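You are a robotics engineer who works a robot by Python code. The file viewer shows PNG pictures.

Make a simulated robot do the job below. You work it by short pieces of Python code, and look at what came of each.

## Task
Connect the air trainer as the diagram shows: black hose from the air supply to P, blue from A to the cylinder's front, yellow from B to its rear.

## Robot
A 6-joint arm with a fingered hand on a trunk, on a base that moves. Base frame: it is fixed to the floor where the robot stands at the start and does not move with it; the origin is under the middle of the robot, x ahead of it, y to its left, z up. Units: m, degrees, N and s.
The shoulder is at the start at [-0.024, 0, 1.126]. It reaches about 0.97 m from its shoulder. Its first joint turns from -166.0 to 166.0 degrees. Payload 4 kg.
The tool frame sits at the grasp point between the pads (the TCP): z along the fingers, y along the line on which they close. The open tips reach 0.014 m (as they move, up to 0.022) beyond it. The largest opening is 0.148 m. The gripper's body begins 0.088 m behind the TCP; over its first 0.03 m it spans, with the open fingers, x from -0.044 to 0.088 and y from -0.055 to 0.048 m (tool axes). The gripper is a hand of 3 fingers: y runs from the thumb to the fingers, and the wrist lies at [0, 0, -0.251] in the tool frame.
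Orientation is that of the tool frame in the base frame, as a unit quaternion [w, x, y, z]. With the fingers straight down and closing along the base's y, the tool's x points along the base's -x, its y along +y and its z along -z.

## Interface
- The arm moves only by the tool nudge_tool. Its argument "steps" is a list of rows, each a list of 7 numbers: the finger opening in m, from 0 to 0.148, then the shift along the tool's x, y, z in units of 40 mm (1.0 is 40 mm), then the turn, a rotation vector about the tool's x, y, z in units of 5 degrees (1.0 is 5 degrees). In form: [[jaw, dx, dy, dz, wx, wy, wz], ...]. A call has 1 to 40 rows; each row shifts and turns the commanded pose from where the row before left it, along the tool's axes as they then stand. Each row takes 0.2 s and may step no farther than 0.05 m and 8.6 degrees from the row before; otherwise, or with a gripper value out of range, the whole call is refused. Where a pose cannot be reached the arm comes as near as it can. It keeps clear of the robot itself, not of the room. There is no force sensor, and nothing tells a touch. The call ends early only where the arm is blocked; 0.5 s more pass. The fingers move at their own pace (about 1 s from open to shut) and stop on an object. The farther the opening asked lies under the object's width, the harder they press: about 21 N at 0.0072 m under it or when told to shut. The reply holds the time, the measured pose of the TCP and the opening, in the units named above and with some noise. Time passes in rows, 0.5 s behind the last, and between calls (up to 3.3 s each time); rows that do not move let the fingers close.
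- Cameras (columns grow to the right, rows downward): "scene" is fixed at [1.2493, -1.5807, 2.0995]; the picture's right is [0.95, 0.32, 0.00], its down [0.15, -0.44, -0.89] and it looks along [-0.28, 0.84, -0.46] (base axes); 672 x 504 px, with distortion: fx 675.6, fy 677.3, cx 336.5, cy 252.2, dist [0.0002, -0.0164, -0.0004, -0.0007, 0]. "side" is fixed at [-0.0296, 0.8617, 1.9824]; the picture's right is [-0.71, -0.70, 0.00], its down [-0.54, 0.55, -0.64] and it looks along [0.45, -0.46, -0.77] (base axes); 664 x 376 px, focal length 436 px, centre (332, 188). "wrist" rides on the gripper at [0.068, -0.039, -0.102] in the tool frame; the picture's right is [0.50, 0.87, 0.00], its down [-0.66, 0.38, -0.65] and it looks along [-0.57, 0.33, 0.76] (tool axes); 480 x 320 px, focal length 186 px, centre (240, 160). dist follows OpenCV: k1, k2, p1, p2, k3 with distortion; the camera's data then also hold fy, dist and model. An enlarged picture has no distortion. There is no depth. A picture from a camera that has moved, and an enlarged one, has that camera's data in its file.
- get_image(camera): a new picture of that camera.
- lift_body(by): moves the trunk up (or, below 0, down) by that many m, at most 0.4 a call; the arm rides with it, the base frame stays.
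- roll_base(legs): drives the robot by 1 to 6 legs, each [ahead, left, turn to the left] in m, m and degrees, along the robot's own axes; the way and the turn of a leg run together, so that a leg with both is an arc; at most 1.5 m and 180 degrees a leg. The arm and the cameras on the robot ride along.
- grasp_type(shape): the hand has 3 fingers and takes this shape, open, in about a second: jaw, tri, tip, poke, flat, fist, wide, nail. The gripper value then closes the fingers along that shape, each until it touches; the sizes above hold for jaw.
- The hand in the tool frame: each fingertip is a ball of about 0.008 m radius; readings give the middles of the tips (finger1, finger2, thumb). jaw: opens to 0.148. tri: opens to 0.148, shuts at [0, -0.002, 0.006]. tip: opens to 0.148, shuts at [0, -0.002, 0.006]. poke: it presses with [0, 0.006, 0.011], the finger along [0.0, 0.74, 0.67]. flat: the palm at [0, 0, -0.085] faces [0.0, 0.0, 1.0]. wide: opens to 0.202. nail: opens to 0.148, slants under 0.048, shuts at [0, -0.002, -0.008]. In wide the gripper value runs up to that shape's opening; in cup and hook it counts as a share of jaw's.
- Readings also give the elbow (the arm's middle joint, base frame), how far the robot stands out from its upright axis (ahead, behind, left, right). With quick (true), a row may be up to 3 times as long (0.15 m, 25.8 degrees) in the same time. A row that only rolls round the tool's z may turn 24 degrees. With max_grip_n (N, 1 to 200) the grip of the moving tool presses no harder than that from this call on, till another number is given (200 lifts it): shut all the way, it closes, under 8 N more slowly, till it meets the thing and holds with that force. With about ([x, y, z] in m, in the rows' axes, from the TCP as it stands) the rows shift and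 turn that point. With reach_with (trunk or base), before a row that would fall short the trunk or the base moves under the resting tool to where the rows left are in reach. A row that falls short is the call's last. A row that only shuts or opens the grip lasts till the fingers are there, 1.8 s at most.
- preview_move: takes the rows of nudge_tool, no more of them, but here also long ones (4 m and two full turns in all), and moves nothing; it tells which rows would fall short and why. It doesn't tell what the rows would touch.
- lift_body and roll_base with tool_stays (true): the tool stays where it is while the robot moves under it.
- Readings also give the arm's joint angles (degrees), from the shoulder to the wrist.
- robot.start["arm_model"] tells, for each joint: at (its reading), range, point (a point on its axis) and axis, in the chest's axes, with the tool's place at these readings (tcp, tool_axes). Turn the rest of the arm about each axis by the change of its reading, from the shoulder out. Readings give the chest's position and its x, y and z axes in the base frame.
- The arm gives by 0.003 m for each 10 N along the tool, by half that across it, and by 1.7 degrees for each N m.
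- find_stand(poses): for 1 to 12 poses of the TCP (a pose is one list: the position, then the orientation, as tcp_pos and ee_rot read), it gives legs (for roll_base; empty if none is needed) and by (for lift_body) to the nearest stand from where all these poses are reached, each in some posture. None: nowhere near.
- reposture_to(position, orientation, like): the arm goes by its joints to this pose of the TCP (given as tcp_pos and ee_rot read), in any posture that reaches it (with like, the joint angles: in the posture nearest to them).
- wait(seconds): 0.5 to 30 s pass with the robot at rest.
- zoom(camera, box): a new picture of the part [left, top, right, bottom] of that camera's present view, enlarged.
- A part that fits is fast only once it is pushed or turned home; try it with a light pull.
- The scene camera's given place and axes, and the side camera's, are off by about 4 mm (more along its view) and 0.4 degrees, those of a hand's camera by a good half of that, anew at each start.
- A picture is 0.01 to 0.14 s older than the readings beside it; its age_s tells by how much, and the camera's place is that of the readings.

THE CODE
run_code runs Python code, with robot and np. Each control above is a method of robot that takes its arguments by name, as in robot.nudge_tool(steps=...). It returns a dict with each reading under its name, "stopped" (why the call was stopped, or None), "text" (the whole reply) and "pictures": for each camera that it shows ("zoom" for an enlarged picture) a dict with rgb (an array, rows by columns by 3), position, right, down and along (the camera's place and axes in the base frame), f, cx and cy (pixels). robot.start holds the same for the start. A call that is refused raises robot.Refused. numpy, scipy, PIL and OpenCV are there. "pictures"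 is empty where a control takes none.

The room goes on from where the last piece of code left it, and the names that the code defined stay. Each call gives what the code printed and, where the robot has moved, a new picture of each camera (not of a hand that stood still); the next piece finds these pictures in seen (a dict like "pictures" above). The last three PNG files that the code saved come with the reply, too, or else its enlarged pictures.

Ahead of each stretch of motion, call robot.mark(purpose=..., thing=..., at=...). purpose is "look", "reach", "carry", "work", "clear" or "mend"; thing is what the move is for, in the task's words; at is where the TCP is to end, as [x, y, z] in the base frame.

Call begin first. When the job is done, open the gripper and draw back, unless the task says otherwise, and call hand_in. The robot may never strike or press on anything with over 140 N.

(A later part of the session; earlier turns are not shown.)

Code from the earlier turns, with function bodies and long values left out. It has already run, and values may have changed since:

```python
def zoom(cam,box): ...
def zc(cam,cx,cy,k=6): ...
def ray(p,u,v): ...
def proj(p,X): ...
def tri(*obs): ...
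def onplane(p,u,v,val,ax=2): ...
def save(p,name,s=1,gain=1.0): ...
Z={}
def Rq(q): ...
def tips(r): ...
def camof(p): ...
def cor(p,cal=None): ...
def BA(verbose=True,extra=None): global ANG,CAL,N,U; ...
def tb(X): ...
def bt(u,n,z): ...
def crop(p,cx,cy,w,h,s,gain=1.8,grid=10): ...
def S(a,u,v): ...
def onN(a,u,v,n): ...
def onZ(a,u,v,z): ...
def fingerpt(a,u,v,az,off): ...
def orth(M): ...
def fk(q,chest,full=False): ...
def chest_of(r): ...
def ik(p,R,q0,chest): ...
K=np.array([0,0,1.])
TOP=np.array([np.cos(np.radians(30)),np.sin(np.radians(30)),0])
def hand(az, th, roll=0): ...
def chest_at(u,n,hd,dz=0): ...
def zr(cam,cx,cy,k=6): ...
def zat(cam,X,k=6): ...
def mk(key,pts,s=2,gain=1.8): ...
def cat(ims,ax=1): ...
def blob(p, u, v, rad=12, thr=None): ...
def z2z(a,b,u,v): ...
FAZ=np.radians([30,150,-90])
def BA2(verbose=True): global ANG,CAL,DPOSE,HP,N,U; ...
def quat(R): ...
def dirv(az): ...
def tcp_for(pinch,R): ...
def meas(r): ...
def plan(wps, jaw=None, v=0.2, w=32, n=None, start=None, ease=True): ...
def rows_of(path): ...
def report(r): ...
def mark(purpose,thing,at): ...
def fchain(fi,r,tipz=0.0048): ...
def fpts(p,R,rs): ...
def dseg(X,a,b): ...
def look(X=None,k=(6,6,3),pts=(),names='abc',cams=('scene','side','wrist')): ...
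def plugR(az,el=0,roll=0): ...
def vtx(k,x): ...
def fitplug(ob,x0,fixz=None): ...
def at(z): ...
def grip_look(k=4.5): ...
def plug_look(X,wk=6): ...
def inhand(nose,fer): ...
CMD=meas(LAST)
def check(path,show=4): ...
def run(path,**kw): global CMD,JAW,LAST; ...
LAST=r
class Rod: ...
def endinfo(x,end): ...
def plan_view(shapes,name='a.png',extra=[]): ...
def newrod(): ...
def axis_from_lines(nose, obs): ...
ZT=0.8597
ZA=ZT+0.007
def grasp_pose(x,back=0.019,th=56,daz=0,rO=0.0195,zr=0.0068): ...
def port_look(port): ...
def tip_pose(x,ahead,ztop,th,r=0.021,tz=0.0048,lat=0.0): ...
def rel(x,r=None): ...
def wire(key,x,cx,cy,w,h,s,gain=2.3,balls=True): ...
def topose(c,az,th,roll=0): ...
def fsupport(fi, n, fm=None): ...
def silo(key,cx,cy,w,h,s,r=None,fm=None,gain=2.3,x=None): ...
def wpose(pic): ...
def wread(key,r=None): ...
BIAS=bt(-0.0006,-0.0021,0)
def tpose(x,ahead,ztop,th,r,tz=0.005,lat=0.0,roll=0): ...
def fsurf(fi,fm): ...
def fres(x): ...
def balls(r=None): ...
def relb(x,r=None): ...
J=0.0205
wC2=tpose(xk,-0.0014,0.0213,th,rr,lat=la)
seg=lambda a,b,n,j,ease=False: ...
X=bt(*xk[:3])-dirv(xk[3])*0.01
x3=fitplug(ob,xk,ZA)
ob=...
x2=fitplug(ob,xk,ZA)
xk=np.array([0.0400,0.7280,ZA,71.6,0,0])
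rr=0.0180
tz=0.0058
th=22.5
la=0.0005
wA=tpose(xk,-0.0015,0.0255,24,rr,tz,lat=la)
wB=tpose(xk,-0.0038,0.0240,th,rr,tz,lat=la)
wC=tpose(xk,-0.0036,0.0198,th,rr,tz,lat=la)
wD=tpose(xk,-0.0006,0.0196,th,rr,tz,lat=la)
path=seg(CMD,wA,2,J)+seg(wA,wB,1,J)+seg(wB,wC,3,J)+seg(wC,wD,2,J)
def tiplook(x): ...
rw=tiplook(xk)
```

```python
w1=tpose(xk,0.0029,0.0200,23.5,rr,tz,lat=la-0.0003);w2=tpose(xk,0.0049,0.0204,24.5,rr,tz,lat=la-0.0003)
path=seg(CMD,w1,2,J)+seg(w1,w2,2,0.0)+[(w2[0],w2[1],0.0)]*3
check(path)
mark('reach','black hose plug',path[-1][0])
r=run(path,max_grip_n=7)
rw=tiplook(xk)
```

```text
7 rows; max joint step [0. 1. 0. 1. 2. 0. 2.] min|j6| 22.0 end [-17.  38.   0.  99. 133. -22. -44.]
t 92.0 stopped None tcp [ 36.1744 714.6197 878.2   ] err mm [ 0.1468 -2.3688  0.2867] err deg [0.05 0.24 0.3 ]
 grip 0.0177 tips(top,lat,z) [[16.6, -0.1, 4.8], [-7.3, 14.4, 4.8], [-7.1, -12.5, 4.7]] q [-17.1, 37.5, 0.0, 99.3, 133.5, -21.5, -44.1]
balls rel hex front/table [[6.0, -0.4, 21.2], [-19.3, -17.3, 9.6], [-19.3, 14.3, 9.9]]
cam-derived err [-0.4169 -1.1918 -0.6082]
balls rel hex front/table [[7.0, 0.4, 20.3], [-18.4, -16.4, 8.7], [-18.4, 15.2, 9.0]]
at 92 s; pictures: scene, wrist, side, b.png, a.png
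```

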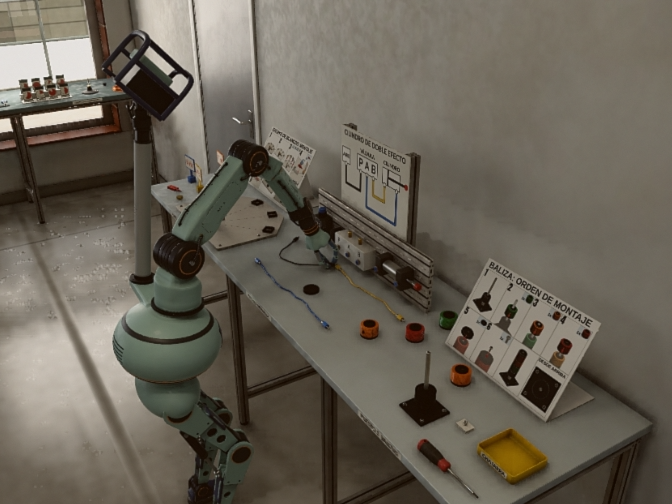

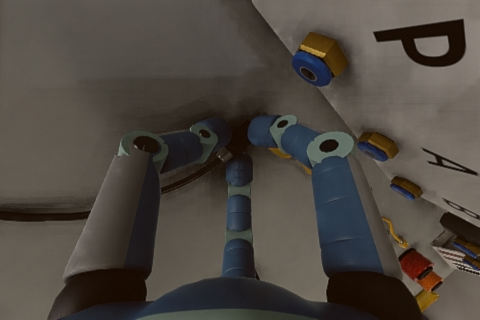

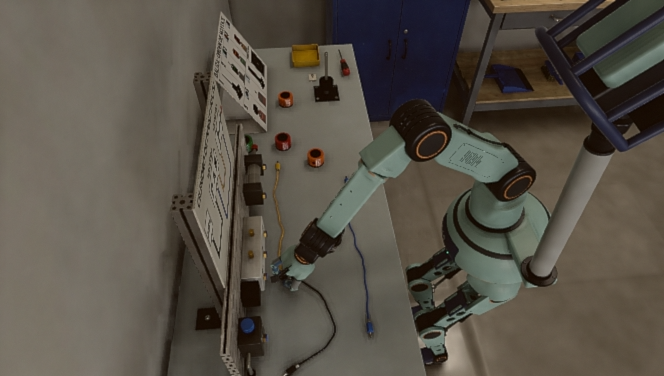

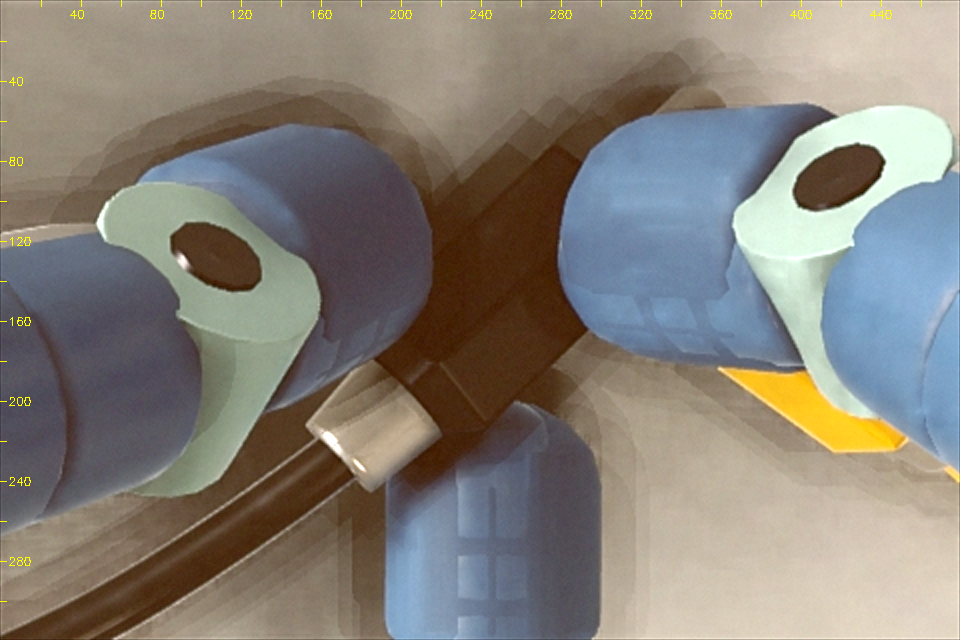

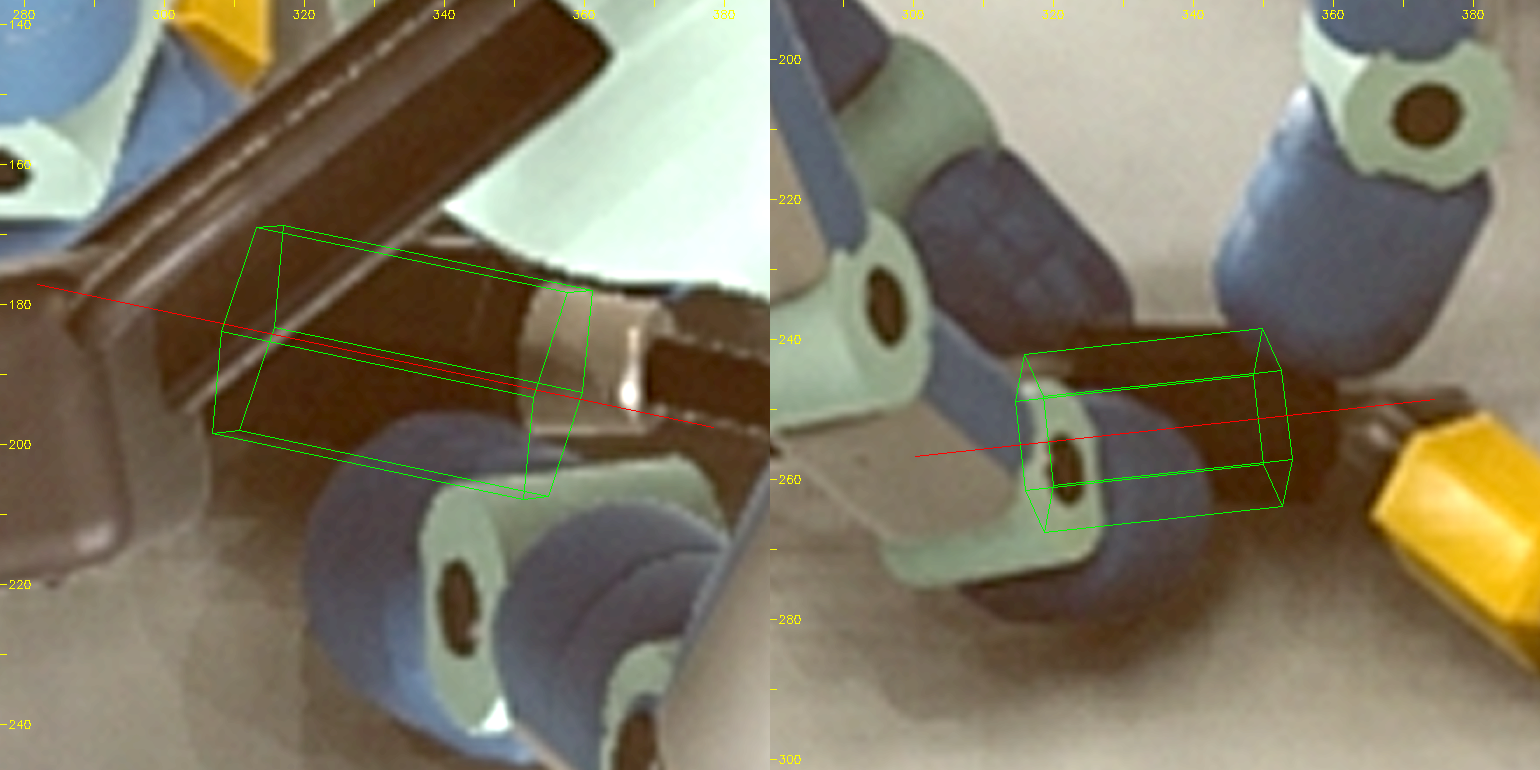

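```python
save(crop(Z['k_w'],250,150,240,200,5,gain=3.6,grid=10),'b.png')
ob=[('k_c',vtx(1,-0.022),322.5,237.5),('k_c',vtx(3,0),360.7,256),('k_c',vtx(4,0),358,263),('k_c',np.array([0.015,0,0]),379,250),
('k_s',vtx(2,-0.022),347,173),('k_s',vtx(1,-0.022),344,186),('k_s',np.array([-0.033,0,0]),369,189.5),('k_s',np.array([-0.025,0,0]),353,187.5)]
x2=fitplug(ob,[0.04,0.73,ZA,71,-10,0])
def inplug(x,r=None):
    print('balls in plug frame',((balls(r)-bt(*x[:3]))@plugR(x[3],x[4])*1000).round(1).tolist())
inplug(x2);inplug(x2,rw)
ob=[('k_w',vtx(0,0),279,72),('k_w',vtx(1,-0.022),219,180),('k_w',vtx(2,-0.022),242,210),('k_w',np.array([-0.033,0,0]),168,228),('k_w',np.array([-0.025,0,0]),200,198)]
x3=fitplug(ob,x2);inplug(x3,rw)
X=bt(*xk[:3])-dirv(xk[3])*0.01;us=proj(cor(Z['k_s']),X);uc=proj(cor(Z['k_c']),X)
save(cat([wire('k_s',x2,int(us[0]),int(us[1])+5,110,110,7,gain=3.2,balls=False),wire('k_c',x2,int(uc[0]),int(uc[1])-5,110,110,7,gain=3.2,balls=False)]),'a.png')
```

```text
fit [ 0.0405  0.7319  0.8667 74.9456 -7.3701  2.2152] rms 0.65
balls in plug frame [[0.2, -1.3, 14.4], [-24.3, -16.7, -0.5], [-22.6, 14.8, 0.0]]
balls in plug frame [[1.3, -0.5, 13.6], [-23.3, -15.8, -1.3], [-21.5, 15.7, -0.7]]
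fit [  0.0412   0.7326   0.865   71.1478 -10.7322  -1.2112] rms 0.94
balls in plug frame [[-0.6, 0.2, 15.1], [-23.3, -16.9, -1.0], [-23.5, 14.7, -0.7]]
at 92 s; pictures: b.png, a.png
```

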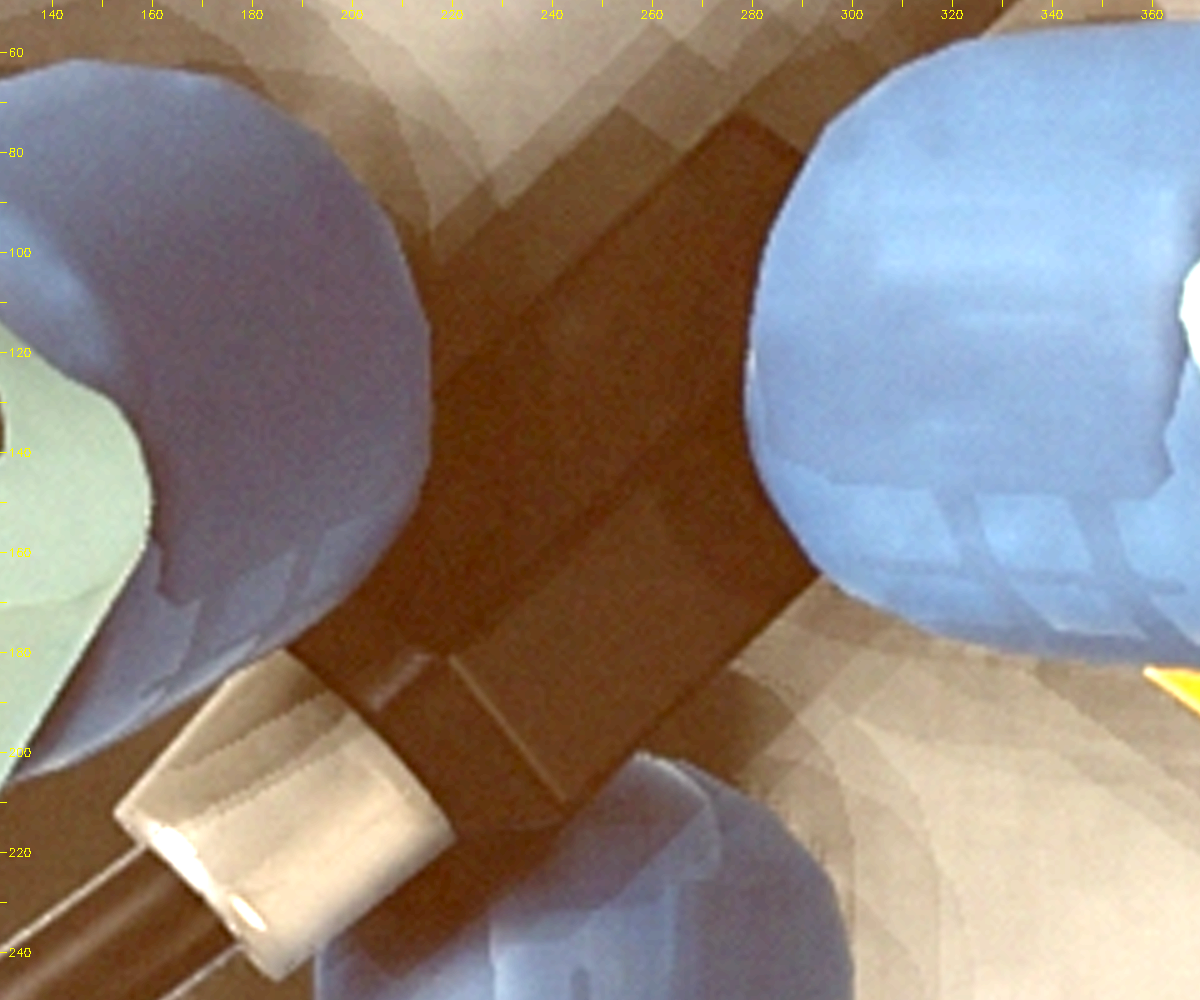

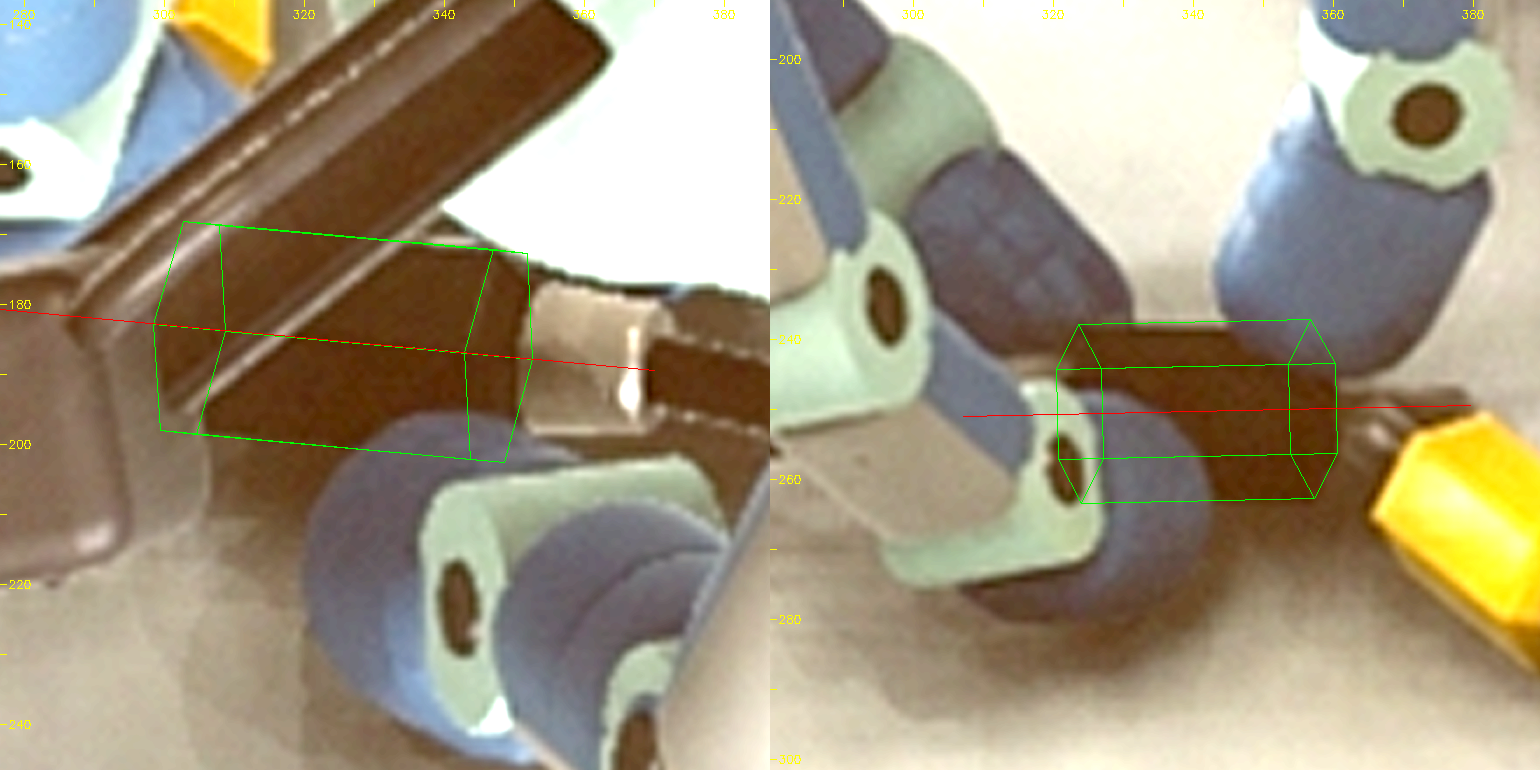

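```python
SB=-0.5*0.0185*TOP+0.006*K    # middle between the side tips, tool frame
def spose(u,n,z,az,th,roll=0):
    R=hand(az,th,roll);return bt(u,n,z)-R@SB-BIAS,R
s0=tb(CMD[0]+BIAS+CMD[1]@SB);print(s0)
w1=spose(s0[0]-0.002,s0[1]-0.006,s0[2]+0.004,73,34);w2=spose(0.022,0.672,ZT+0.022,82,58)
path=plan([w1,w2],v=0.08,w=25)
check(path)
mark('carry','black hose plug',path[-1][0])
r=run(path)
X=tips(LAST).mean(0)+LAST_R if False else tips(LAST).mean(0)
plug_look(X,wk=4)
```

```text
[0.0336 0.7093 0.8686]
10 rows; max joint step [ 1.  1.  0.  4. 20.  6. 20.] min|j6| 20.0 end [-24.  39.   0. 126.  37. -52.  51.]
t 94.5 stopped None tcp [ 22.1096 672.4464 894.    ] err mm [-0.4644 -1.4689  1.276 ] err deg [-0.15  0.37  0.24]
 grip 0.0177 tips(top,lat,z) [[16.1, -1.3, 4.5], [-7.3, 14.4, 4.8], [-7.1, -12.5, 4.7]] q [-24.5, 38.4, 0.0, 126.0, 36.3, -52.3, 51.3]
at 94 s; pictures: scene, wrist, side, a.png, b.png
```

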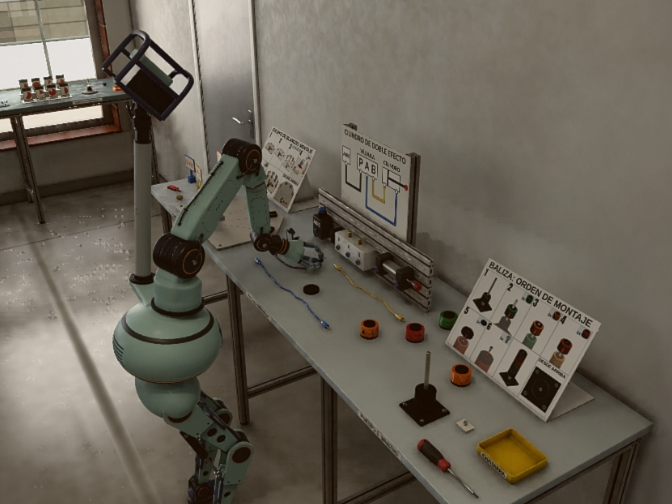

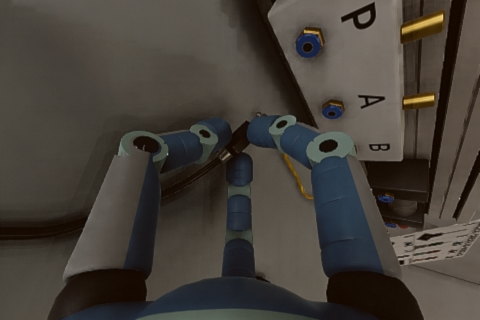

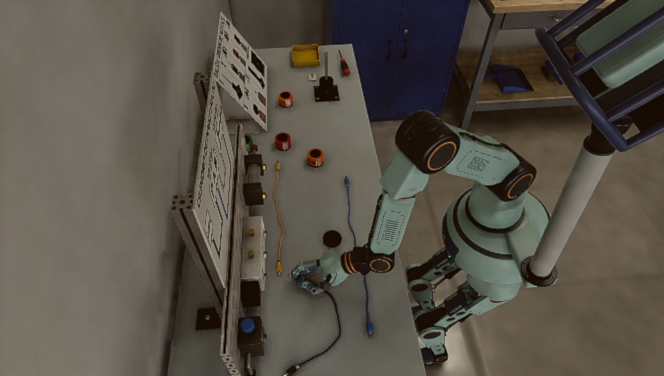

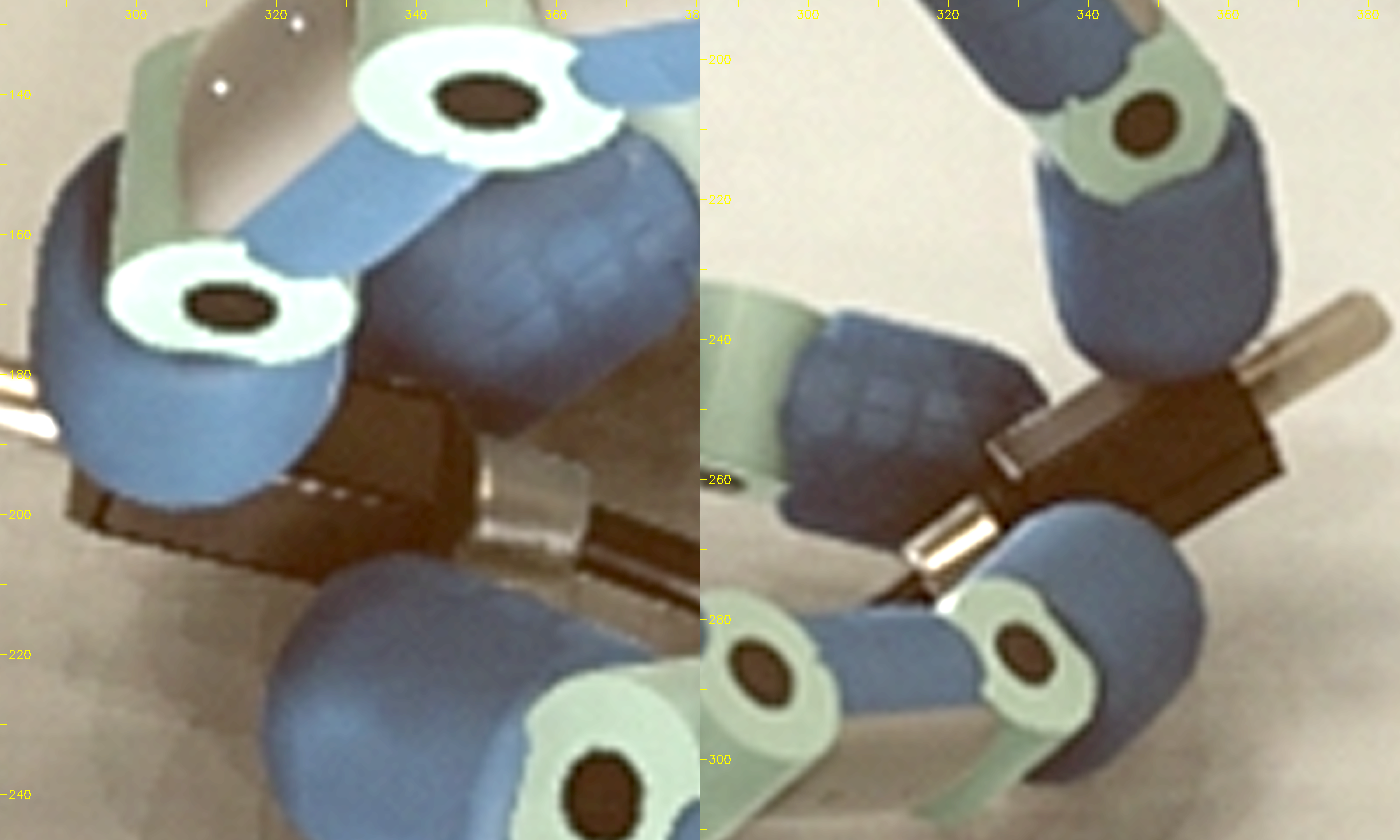

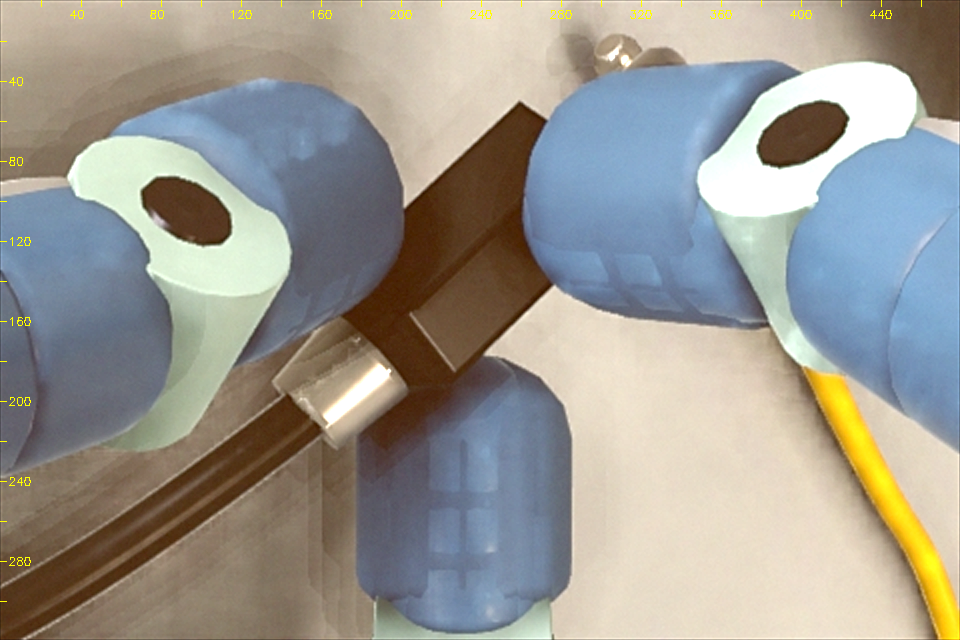

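```python
rw=wread('k_w');print('cam-derived err',tb(rw['tcp_pos']-CMD[0])*1000)
ob=[('k_c',vtx(1,-0.022),326.3,254.3),('k_c',vtx(2,-0.022),330.3,259.5),('k_c',vtx(3,0),366.7,254.5),('k_c',vtx(4,0),368,258.7),('k_c',np.array([0.015,0,0]),382.3,235),('k_c',np.array([-0.033,0,0]),315.7,272.5),
('k_s',vtx(2,-0.022),345,183),('k_s',vtx(1,-0.022),342,198.5),('k_s',vtx(0,0),294.5,202.5),('k_s',vtx(5,0),290.3,200),('k_s',np.array([-0.033,0,0]),364.5,202.5)]
x2=fitplug(ob,[0.025,0.69,0.89,82,24,0]);inplug(x2);inplug(x2,rw)
ob=[('k_w',vtx(0,0),259.5,50.5),('k_w',vtx(1,-0.022),205,155),('k_w',vtx(2,-0.022),227,185),('k_w',np.array([-0.033,0,0]),152,207),('k_w',np.array([-0.025,0,0]),186,174)]
x3=fitplug(ob,x2);inplug(x3,rw)
X=tips(LAST).mean(0);us=proj(cor(Z['k_s']),X);uc=proj(cor(Z['k_c']),X)
save(cat([silo('k_s',int(us[0]),int(us[1])+5,110,110,7,gain=2.8,x=x2),silo('k_c',int(uc[0])+10,int(uc[1]),110,110,7,gain=2.8,x=x2)]),'a.png')
```

```text
cam-derived err [-1.1123 -0.0297 -0.1645]
fit [ 0.0254  0.6937  0.8916 81.2097 20.9002  0.1551] rms 0.89
balls in plug frame [[-0.9, 1.6, 16.8], [-22.4, -16.6, -0.1], [-22.8, 15.0, 0.4]]
balls in plug frame [[-0.2, 2.4, 15.0], [-21.7, -15.7, -2.0], [-22.0, 15.8, -1.4]]
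fit [ 0.0252  0.6957  0.8903 80.1072 19.0322 -1.4469] rms 1.28
balls in plug frame [[-2.1, 1.7, 16.9], [-22.7, -16.7, -0.9], [-23.6, 14.9, -0.1]]
at 94 s; pictures: a.png
```

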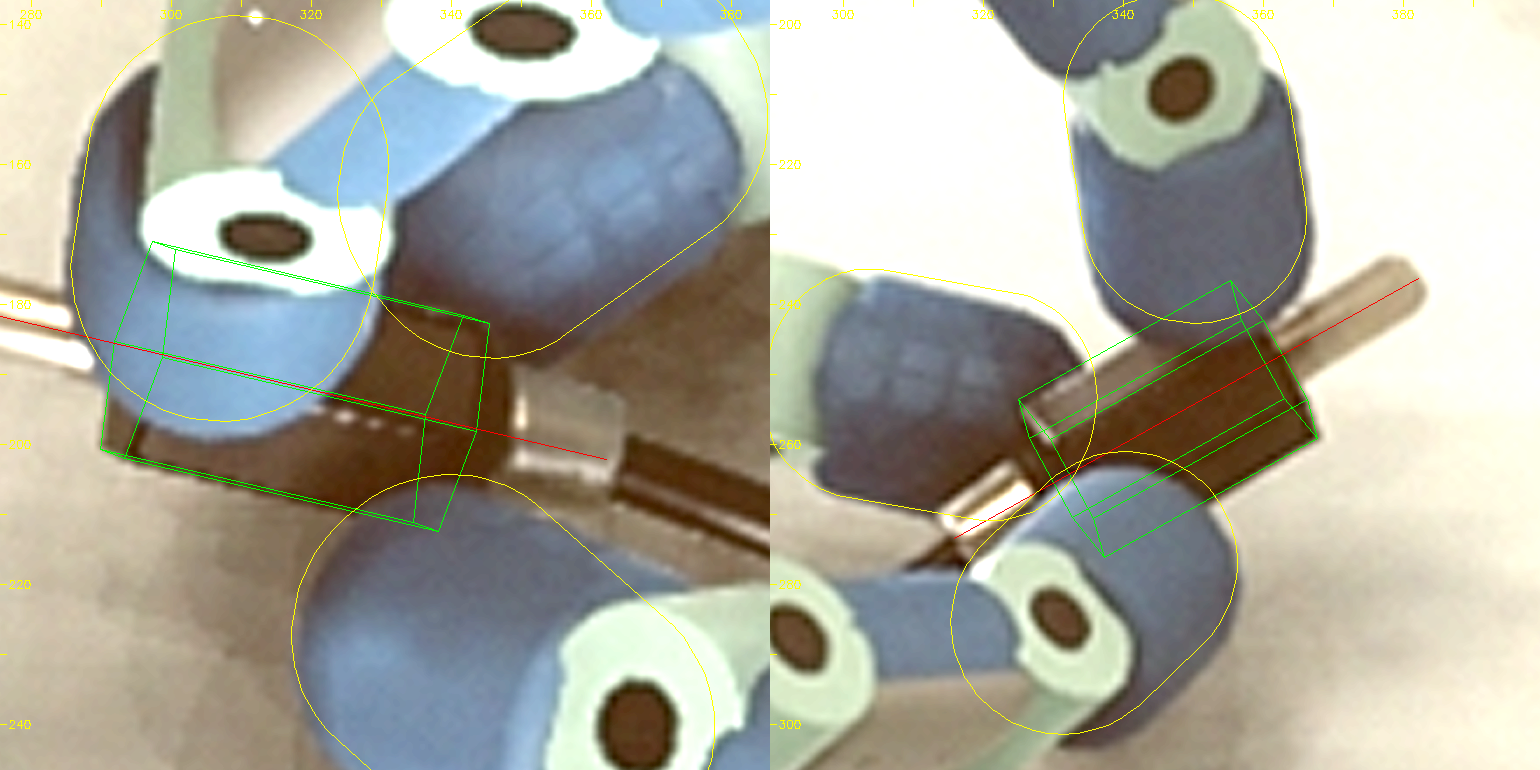

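```python
mark('reach','black hose plug',CMD[0])
r=run([(CMD[0],CMD[1],0.0)]*3,max_grip_n=14)
X=tips(LAST).mean(0)
plug_look(X,wk=4)
```

```text
t 95.6 stopped None tcp [ 22.0968 672.3056 894.    ] err mm [-0.4772 -1.6097  1.276 ] err deg [-0.15  0.37  0.24]
 grip 0.0042 tips(top,lat,z) [[10.9, 1.0, 5.8], [-4.1, 7.8, 5.8], [-3.9, -7.5, 6.4]] q [-24.5, 38.4, 0.0, 126.0, 36.4, -52.3, 51.2]
at 96 s; pictures: scene, wrist, side, a.png, b.png
```

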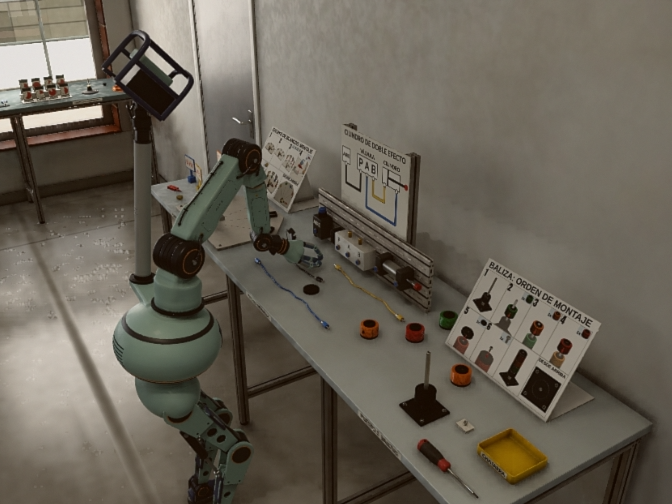

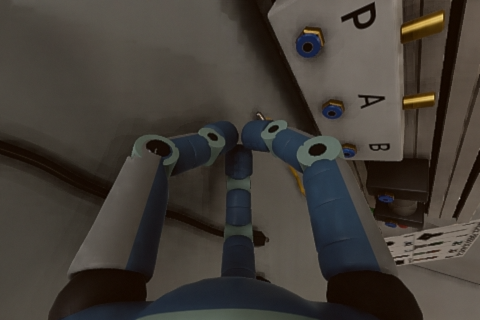

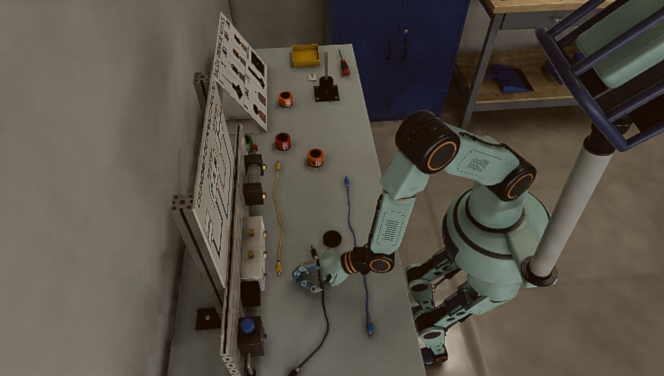

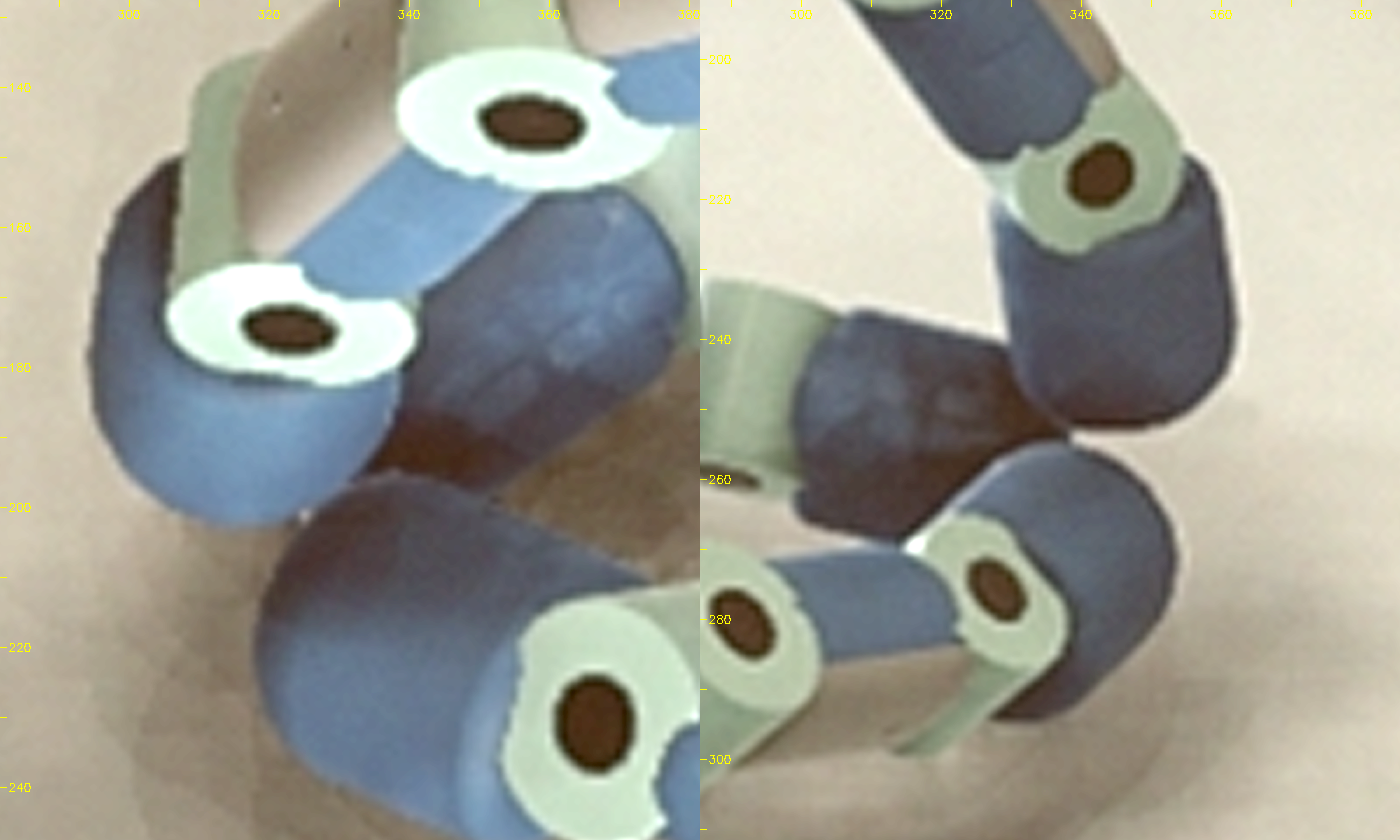

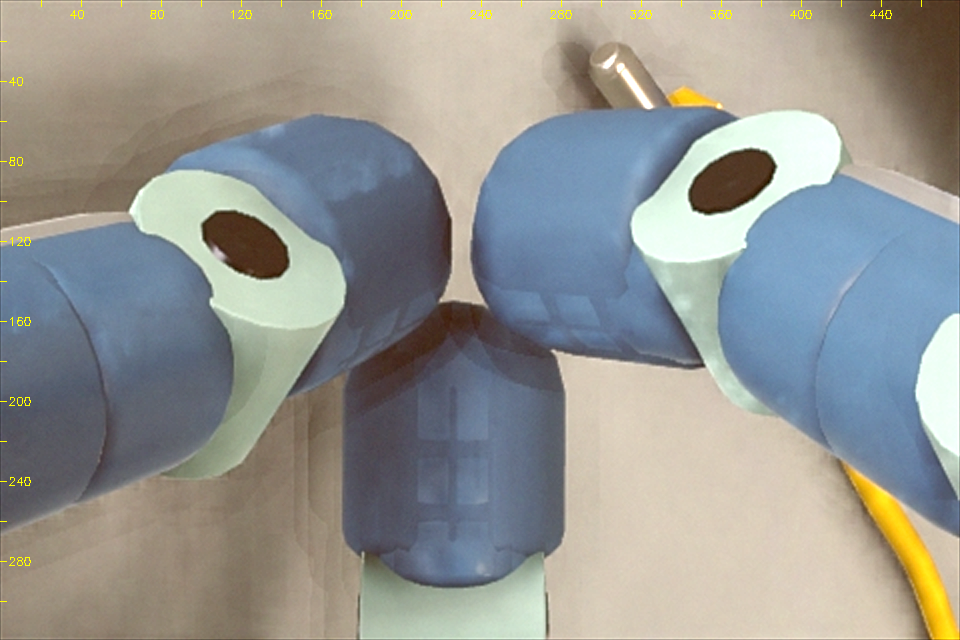

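```python
Z['scene']=seen['scene'];Z['side']=seen['side']
X=onplane(cor(Z['side']),314,251,ZA);print(tb(X))
plug_look(X,wk=4)
Z['o_s']=zat('side',bt(-0.03,0.64,0.87),2.3);save(mk(Z['o_s'],[],2),'c.png')
```

```text
[0.1165 0.628  0.8667]
at 96 s; pictures: a.png, b.png, c.png
```

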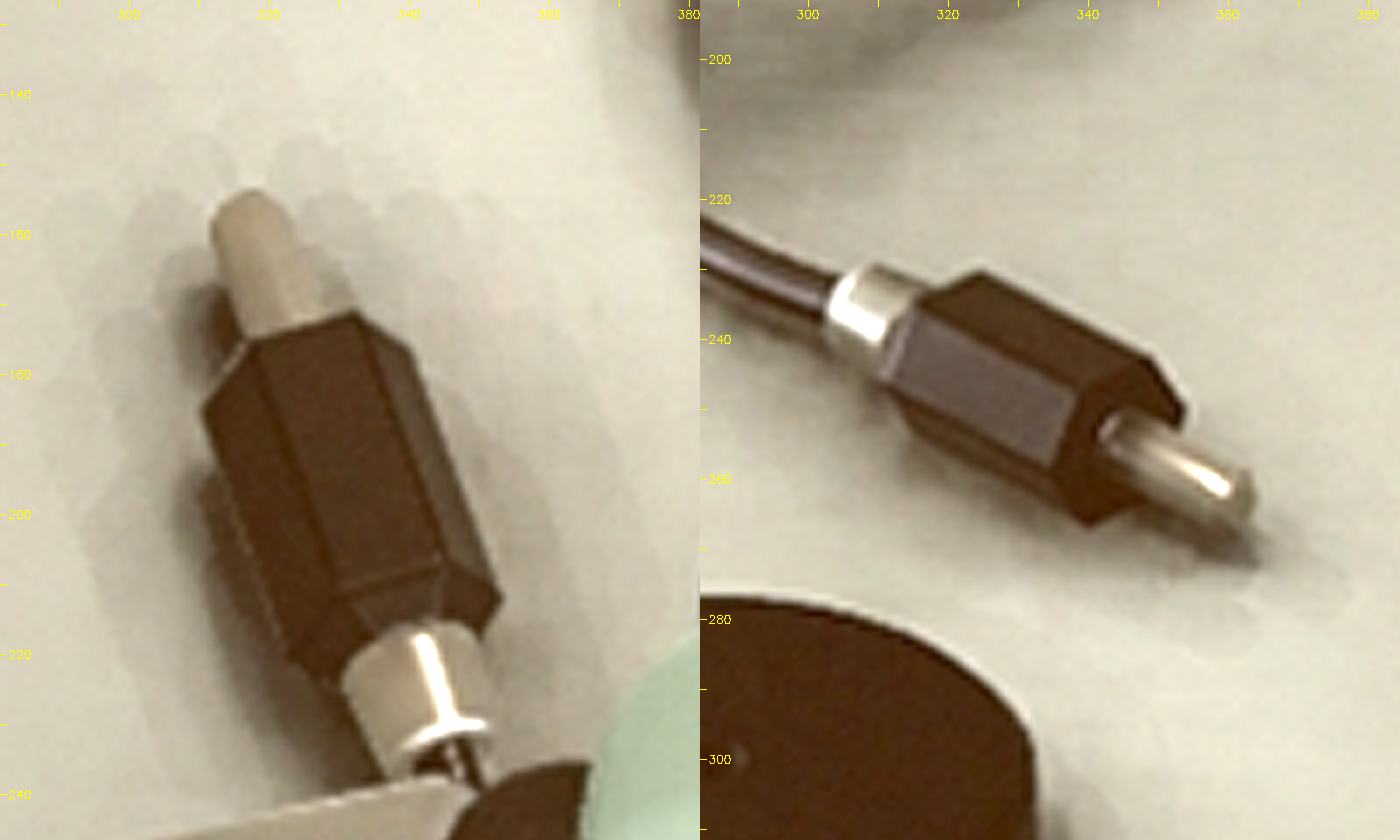

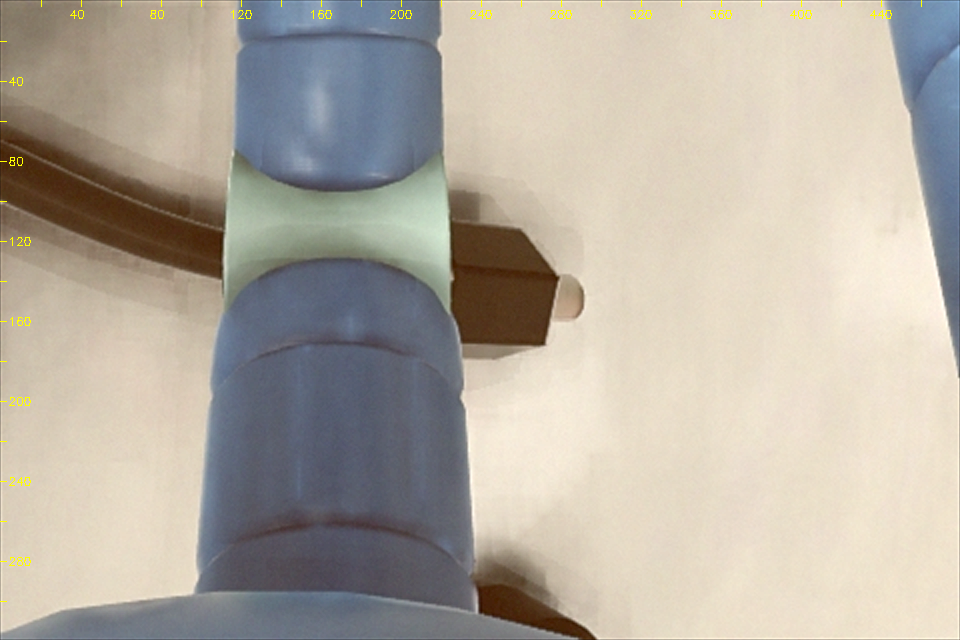

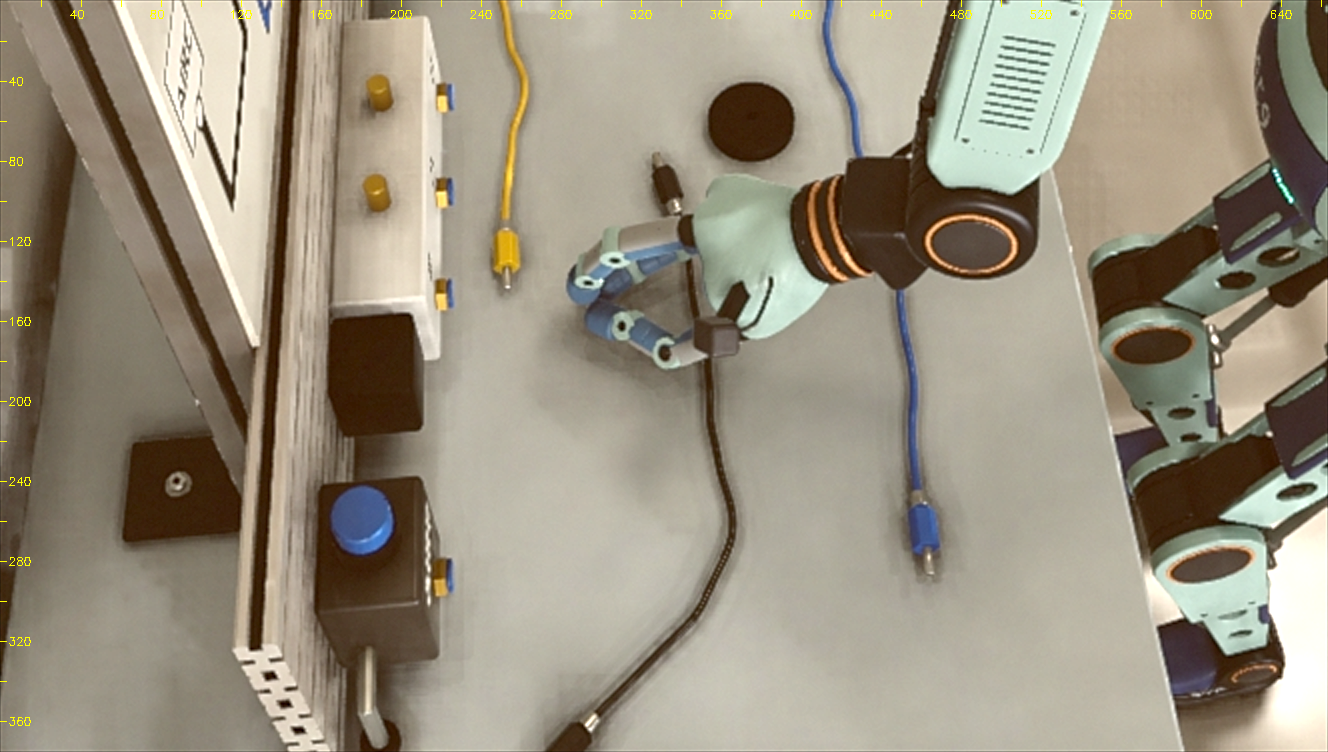

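```python
ob=[('k_s',vtx(1,0),317.3,175.3),('k_s',vtx(2,0),332,171),('k_s',vtx(0,0),310.3,185.3),('k_s',vtx(3,0),340.5,177),('k_s',vtx(1,-0.022),329.3,210.5),('k_s',vtx(2,-0.022),344.8,206),('k_s',vtx(3,-0.022),353,212),('k_s',vtx(0,-0.022),322.7,220.5),
('k_c',vtx(1,-0.022),325,230),('k_c',vtx(2,-0.022),315,234.5),('k_c',vtx(1,0),349,243),('k_c',vtx(2,0),338.5,247),('k_c',vtx(3,0),334.3,259),('k_c',vtx(4,0),340.3,266.5),('k_c',vtx(0,0),354,250)]
xk=fitplug(ob,[0.125,0.63,ZA,15,0,0])
us=proj(cor(Z['k_s']),X);uc=proj(cor(Z['k_c']),X)
save(cat([wire('k_s',xk,int(us[0]),int(us[1])+5,100,110,7,balls=False),wire('k_c',xk,int(uc[0]),int(uc[1])-5,100,110,7,balls=False)]),'a.png')
q=np.array(LAST['joint angles'])
for az_,th_ in [(60,45),(40,33),(xk[3],22.5)]:
    q,e=ik(bt(xk[0],xk[1],0.88),hand(az_,th_),q,chest_of(LAST));print(az_,th_,q.round(0),round(e,4))
```

```text
fit [ 0.1214  0.6312  0.8663 12.8074 -1.0002  0.3959] rms 0.5
60 45 [-19.  33.   0. 127.  60. -39.  43.] 0.0
40 33 [-18.  33.   0. 115. 106. -34.  14.] 0.0
12.80736447096179 22.5 [-15.  36.   0. 102. 142. -42.   2.] 0.0
at 96 s; pictures: a.png
```

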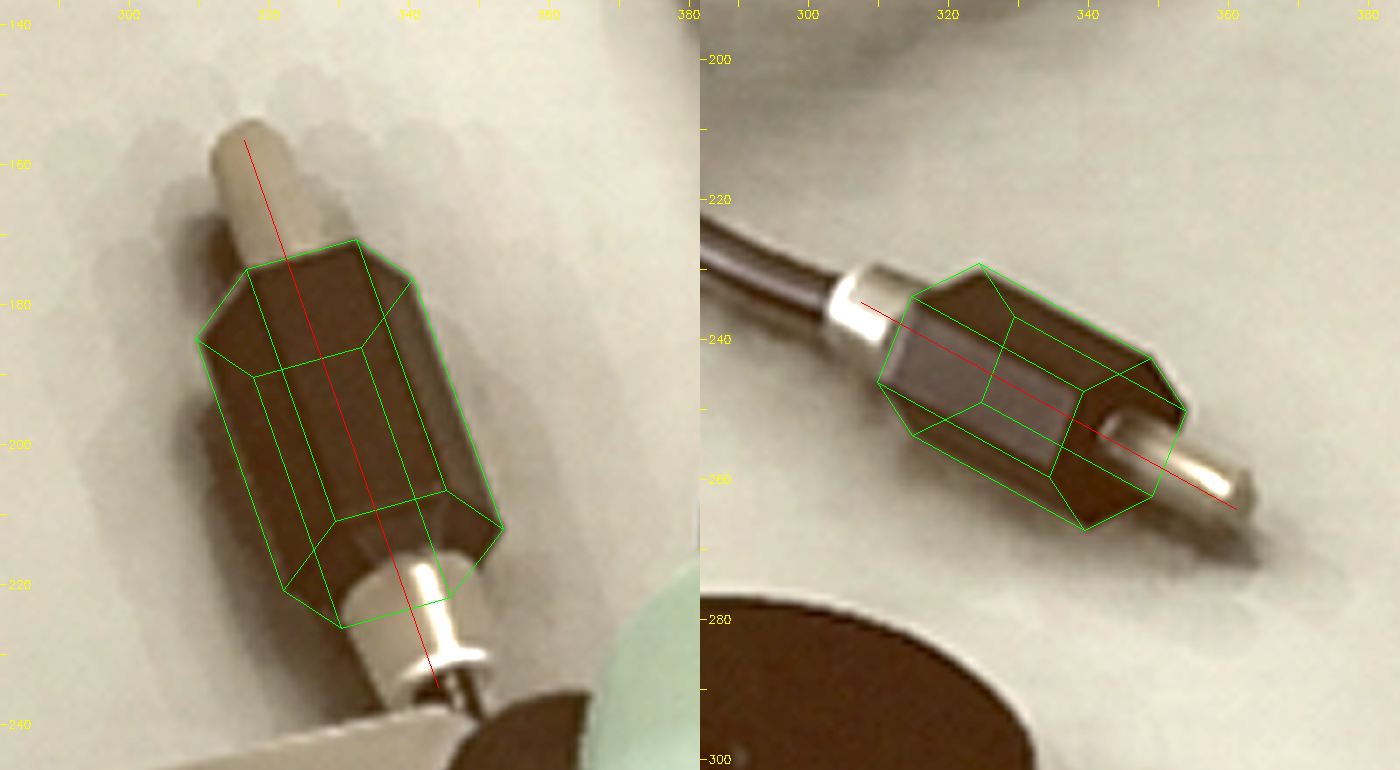

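```python
xk[2]=ZA;xk[4:]=0
rr=0.0180;tz=0.0058;J=0.0205
BIAS=bt(-0.0006,-0.0015,0.0002)
via=tpose(xk,-0.012,0.052,27,rr,tz);via=(via[0],hand(24,27))
pre=tpose(xk,-0.0018,0.0285,22.5,rr,tz)
path=plan([via,pre],jaw=J,v=0.12,w=34)
check(path)
for p,R,j in path: print(tb(p).round(4),round(j,4),(fpts(p,R,[0.018]*3)[:,2].min()-ZT).round(4))
path=[(p,R,J) for p,R,j in path]
mark('mend','black hose plug',pre[0])
r=run(path,max_grip_n=7)
rw=tiplook(xk)
```

```text
14 rows; max joint step [ 2.  2.  0.  3. 11.  4.  6.] min|j6| 38.0 end [-17.  35.   0. 102. 143. -44.   2.]
[0.025  0.671  0.8941] 0.0021 0.0242
[0.0307 0.6647 0.897 ] 0.0042 0.027
[0.0385 0.6565 0.9003] 0.0063 0.0304
[0.046  0.6493 0.903 ] 0.0084 0.0331
[0.0532 0.6431 0.905 ] 0.0105 0.0352
[0.0601 0.6379 0.9065] 0.0126 0.0368
[0.0668 0.6336 0.9074] 0.0146 0.0379
[0.0733 0.6303 0.908 ] 0.0167 0.0388
[0.0795 0.6279 0.9084] 0.0188 0.0394
[0.0856 0.6265 0.9085] 0.0205 0.0399
[0.0914 0.6259 0.9085] 0.0205 0.0404
[0.0969 0.6264 0.9016] 0.0205 0.0337
[0.1004 0.6275 0.8909] 0.0205 0.0232
[0.1019 0.6281 0.8865] 0.0205 0.0189
t 98.8 stopped None tcp [100.7687 627.084  885.1   ] err mm [-1.1306 -1.0313 -1.3702] err deg [-0.4   0.07  0.19]
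 grip 0.0206 tips(top,lat,z) [[18.9, -0.2, 5.7], [-9.6, 15.6, 6.2], [-8.8, -15.6, 6.3]] q [-17.1, 35.2, 0.0, 101.8, 143.0, -43.9, 2.2]
balls rel hex front/table [[1.5, 0.9, 27.4], [-28.4, -17.4, 14.7], [-27.7, 18.4, 14.7]]
cam-derived err [-0.0323 -1.0034 -0.8483]
balls rel hex front/table [[2.6, 0.6, 28.0], [-27.3, -17.7, 15.2], [-26.6, 18.2, 15.2]]
at 99 s; pictures: scene, wrist, side, b.png, a.png
```

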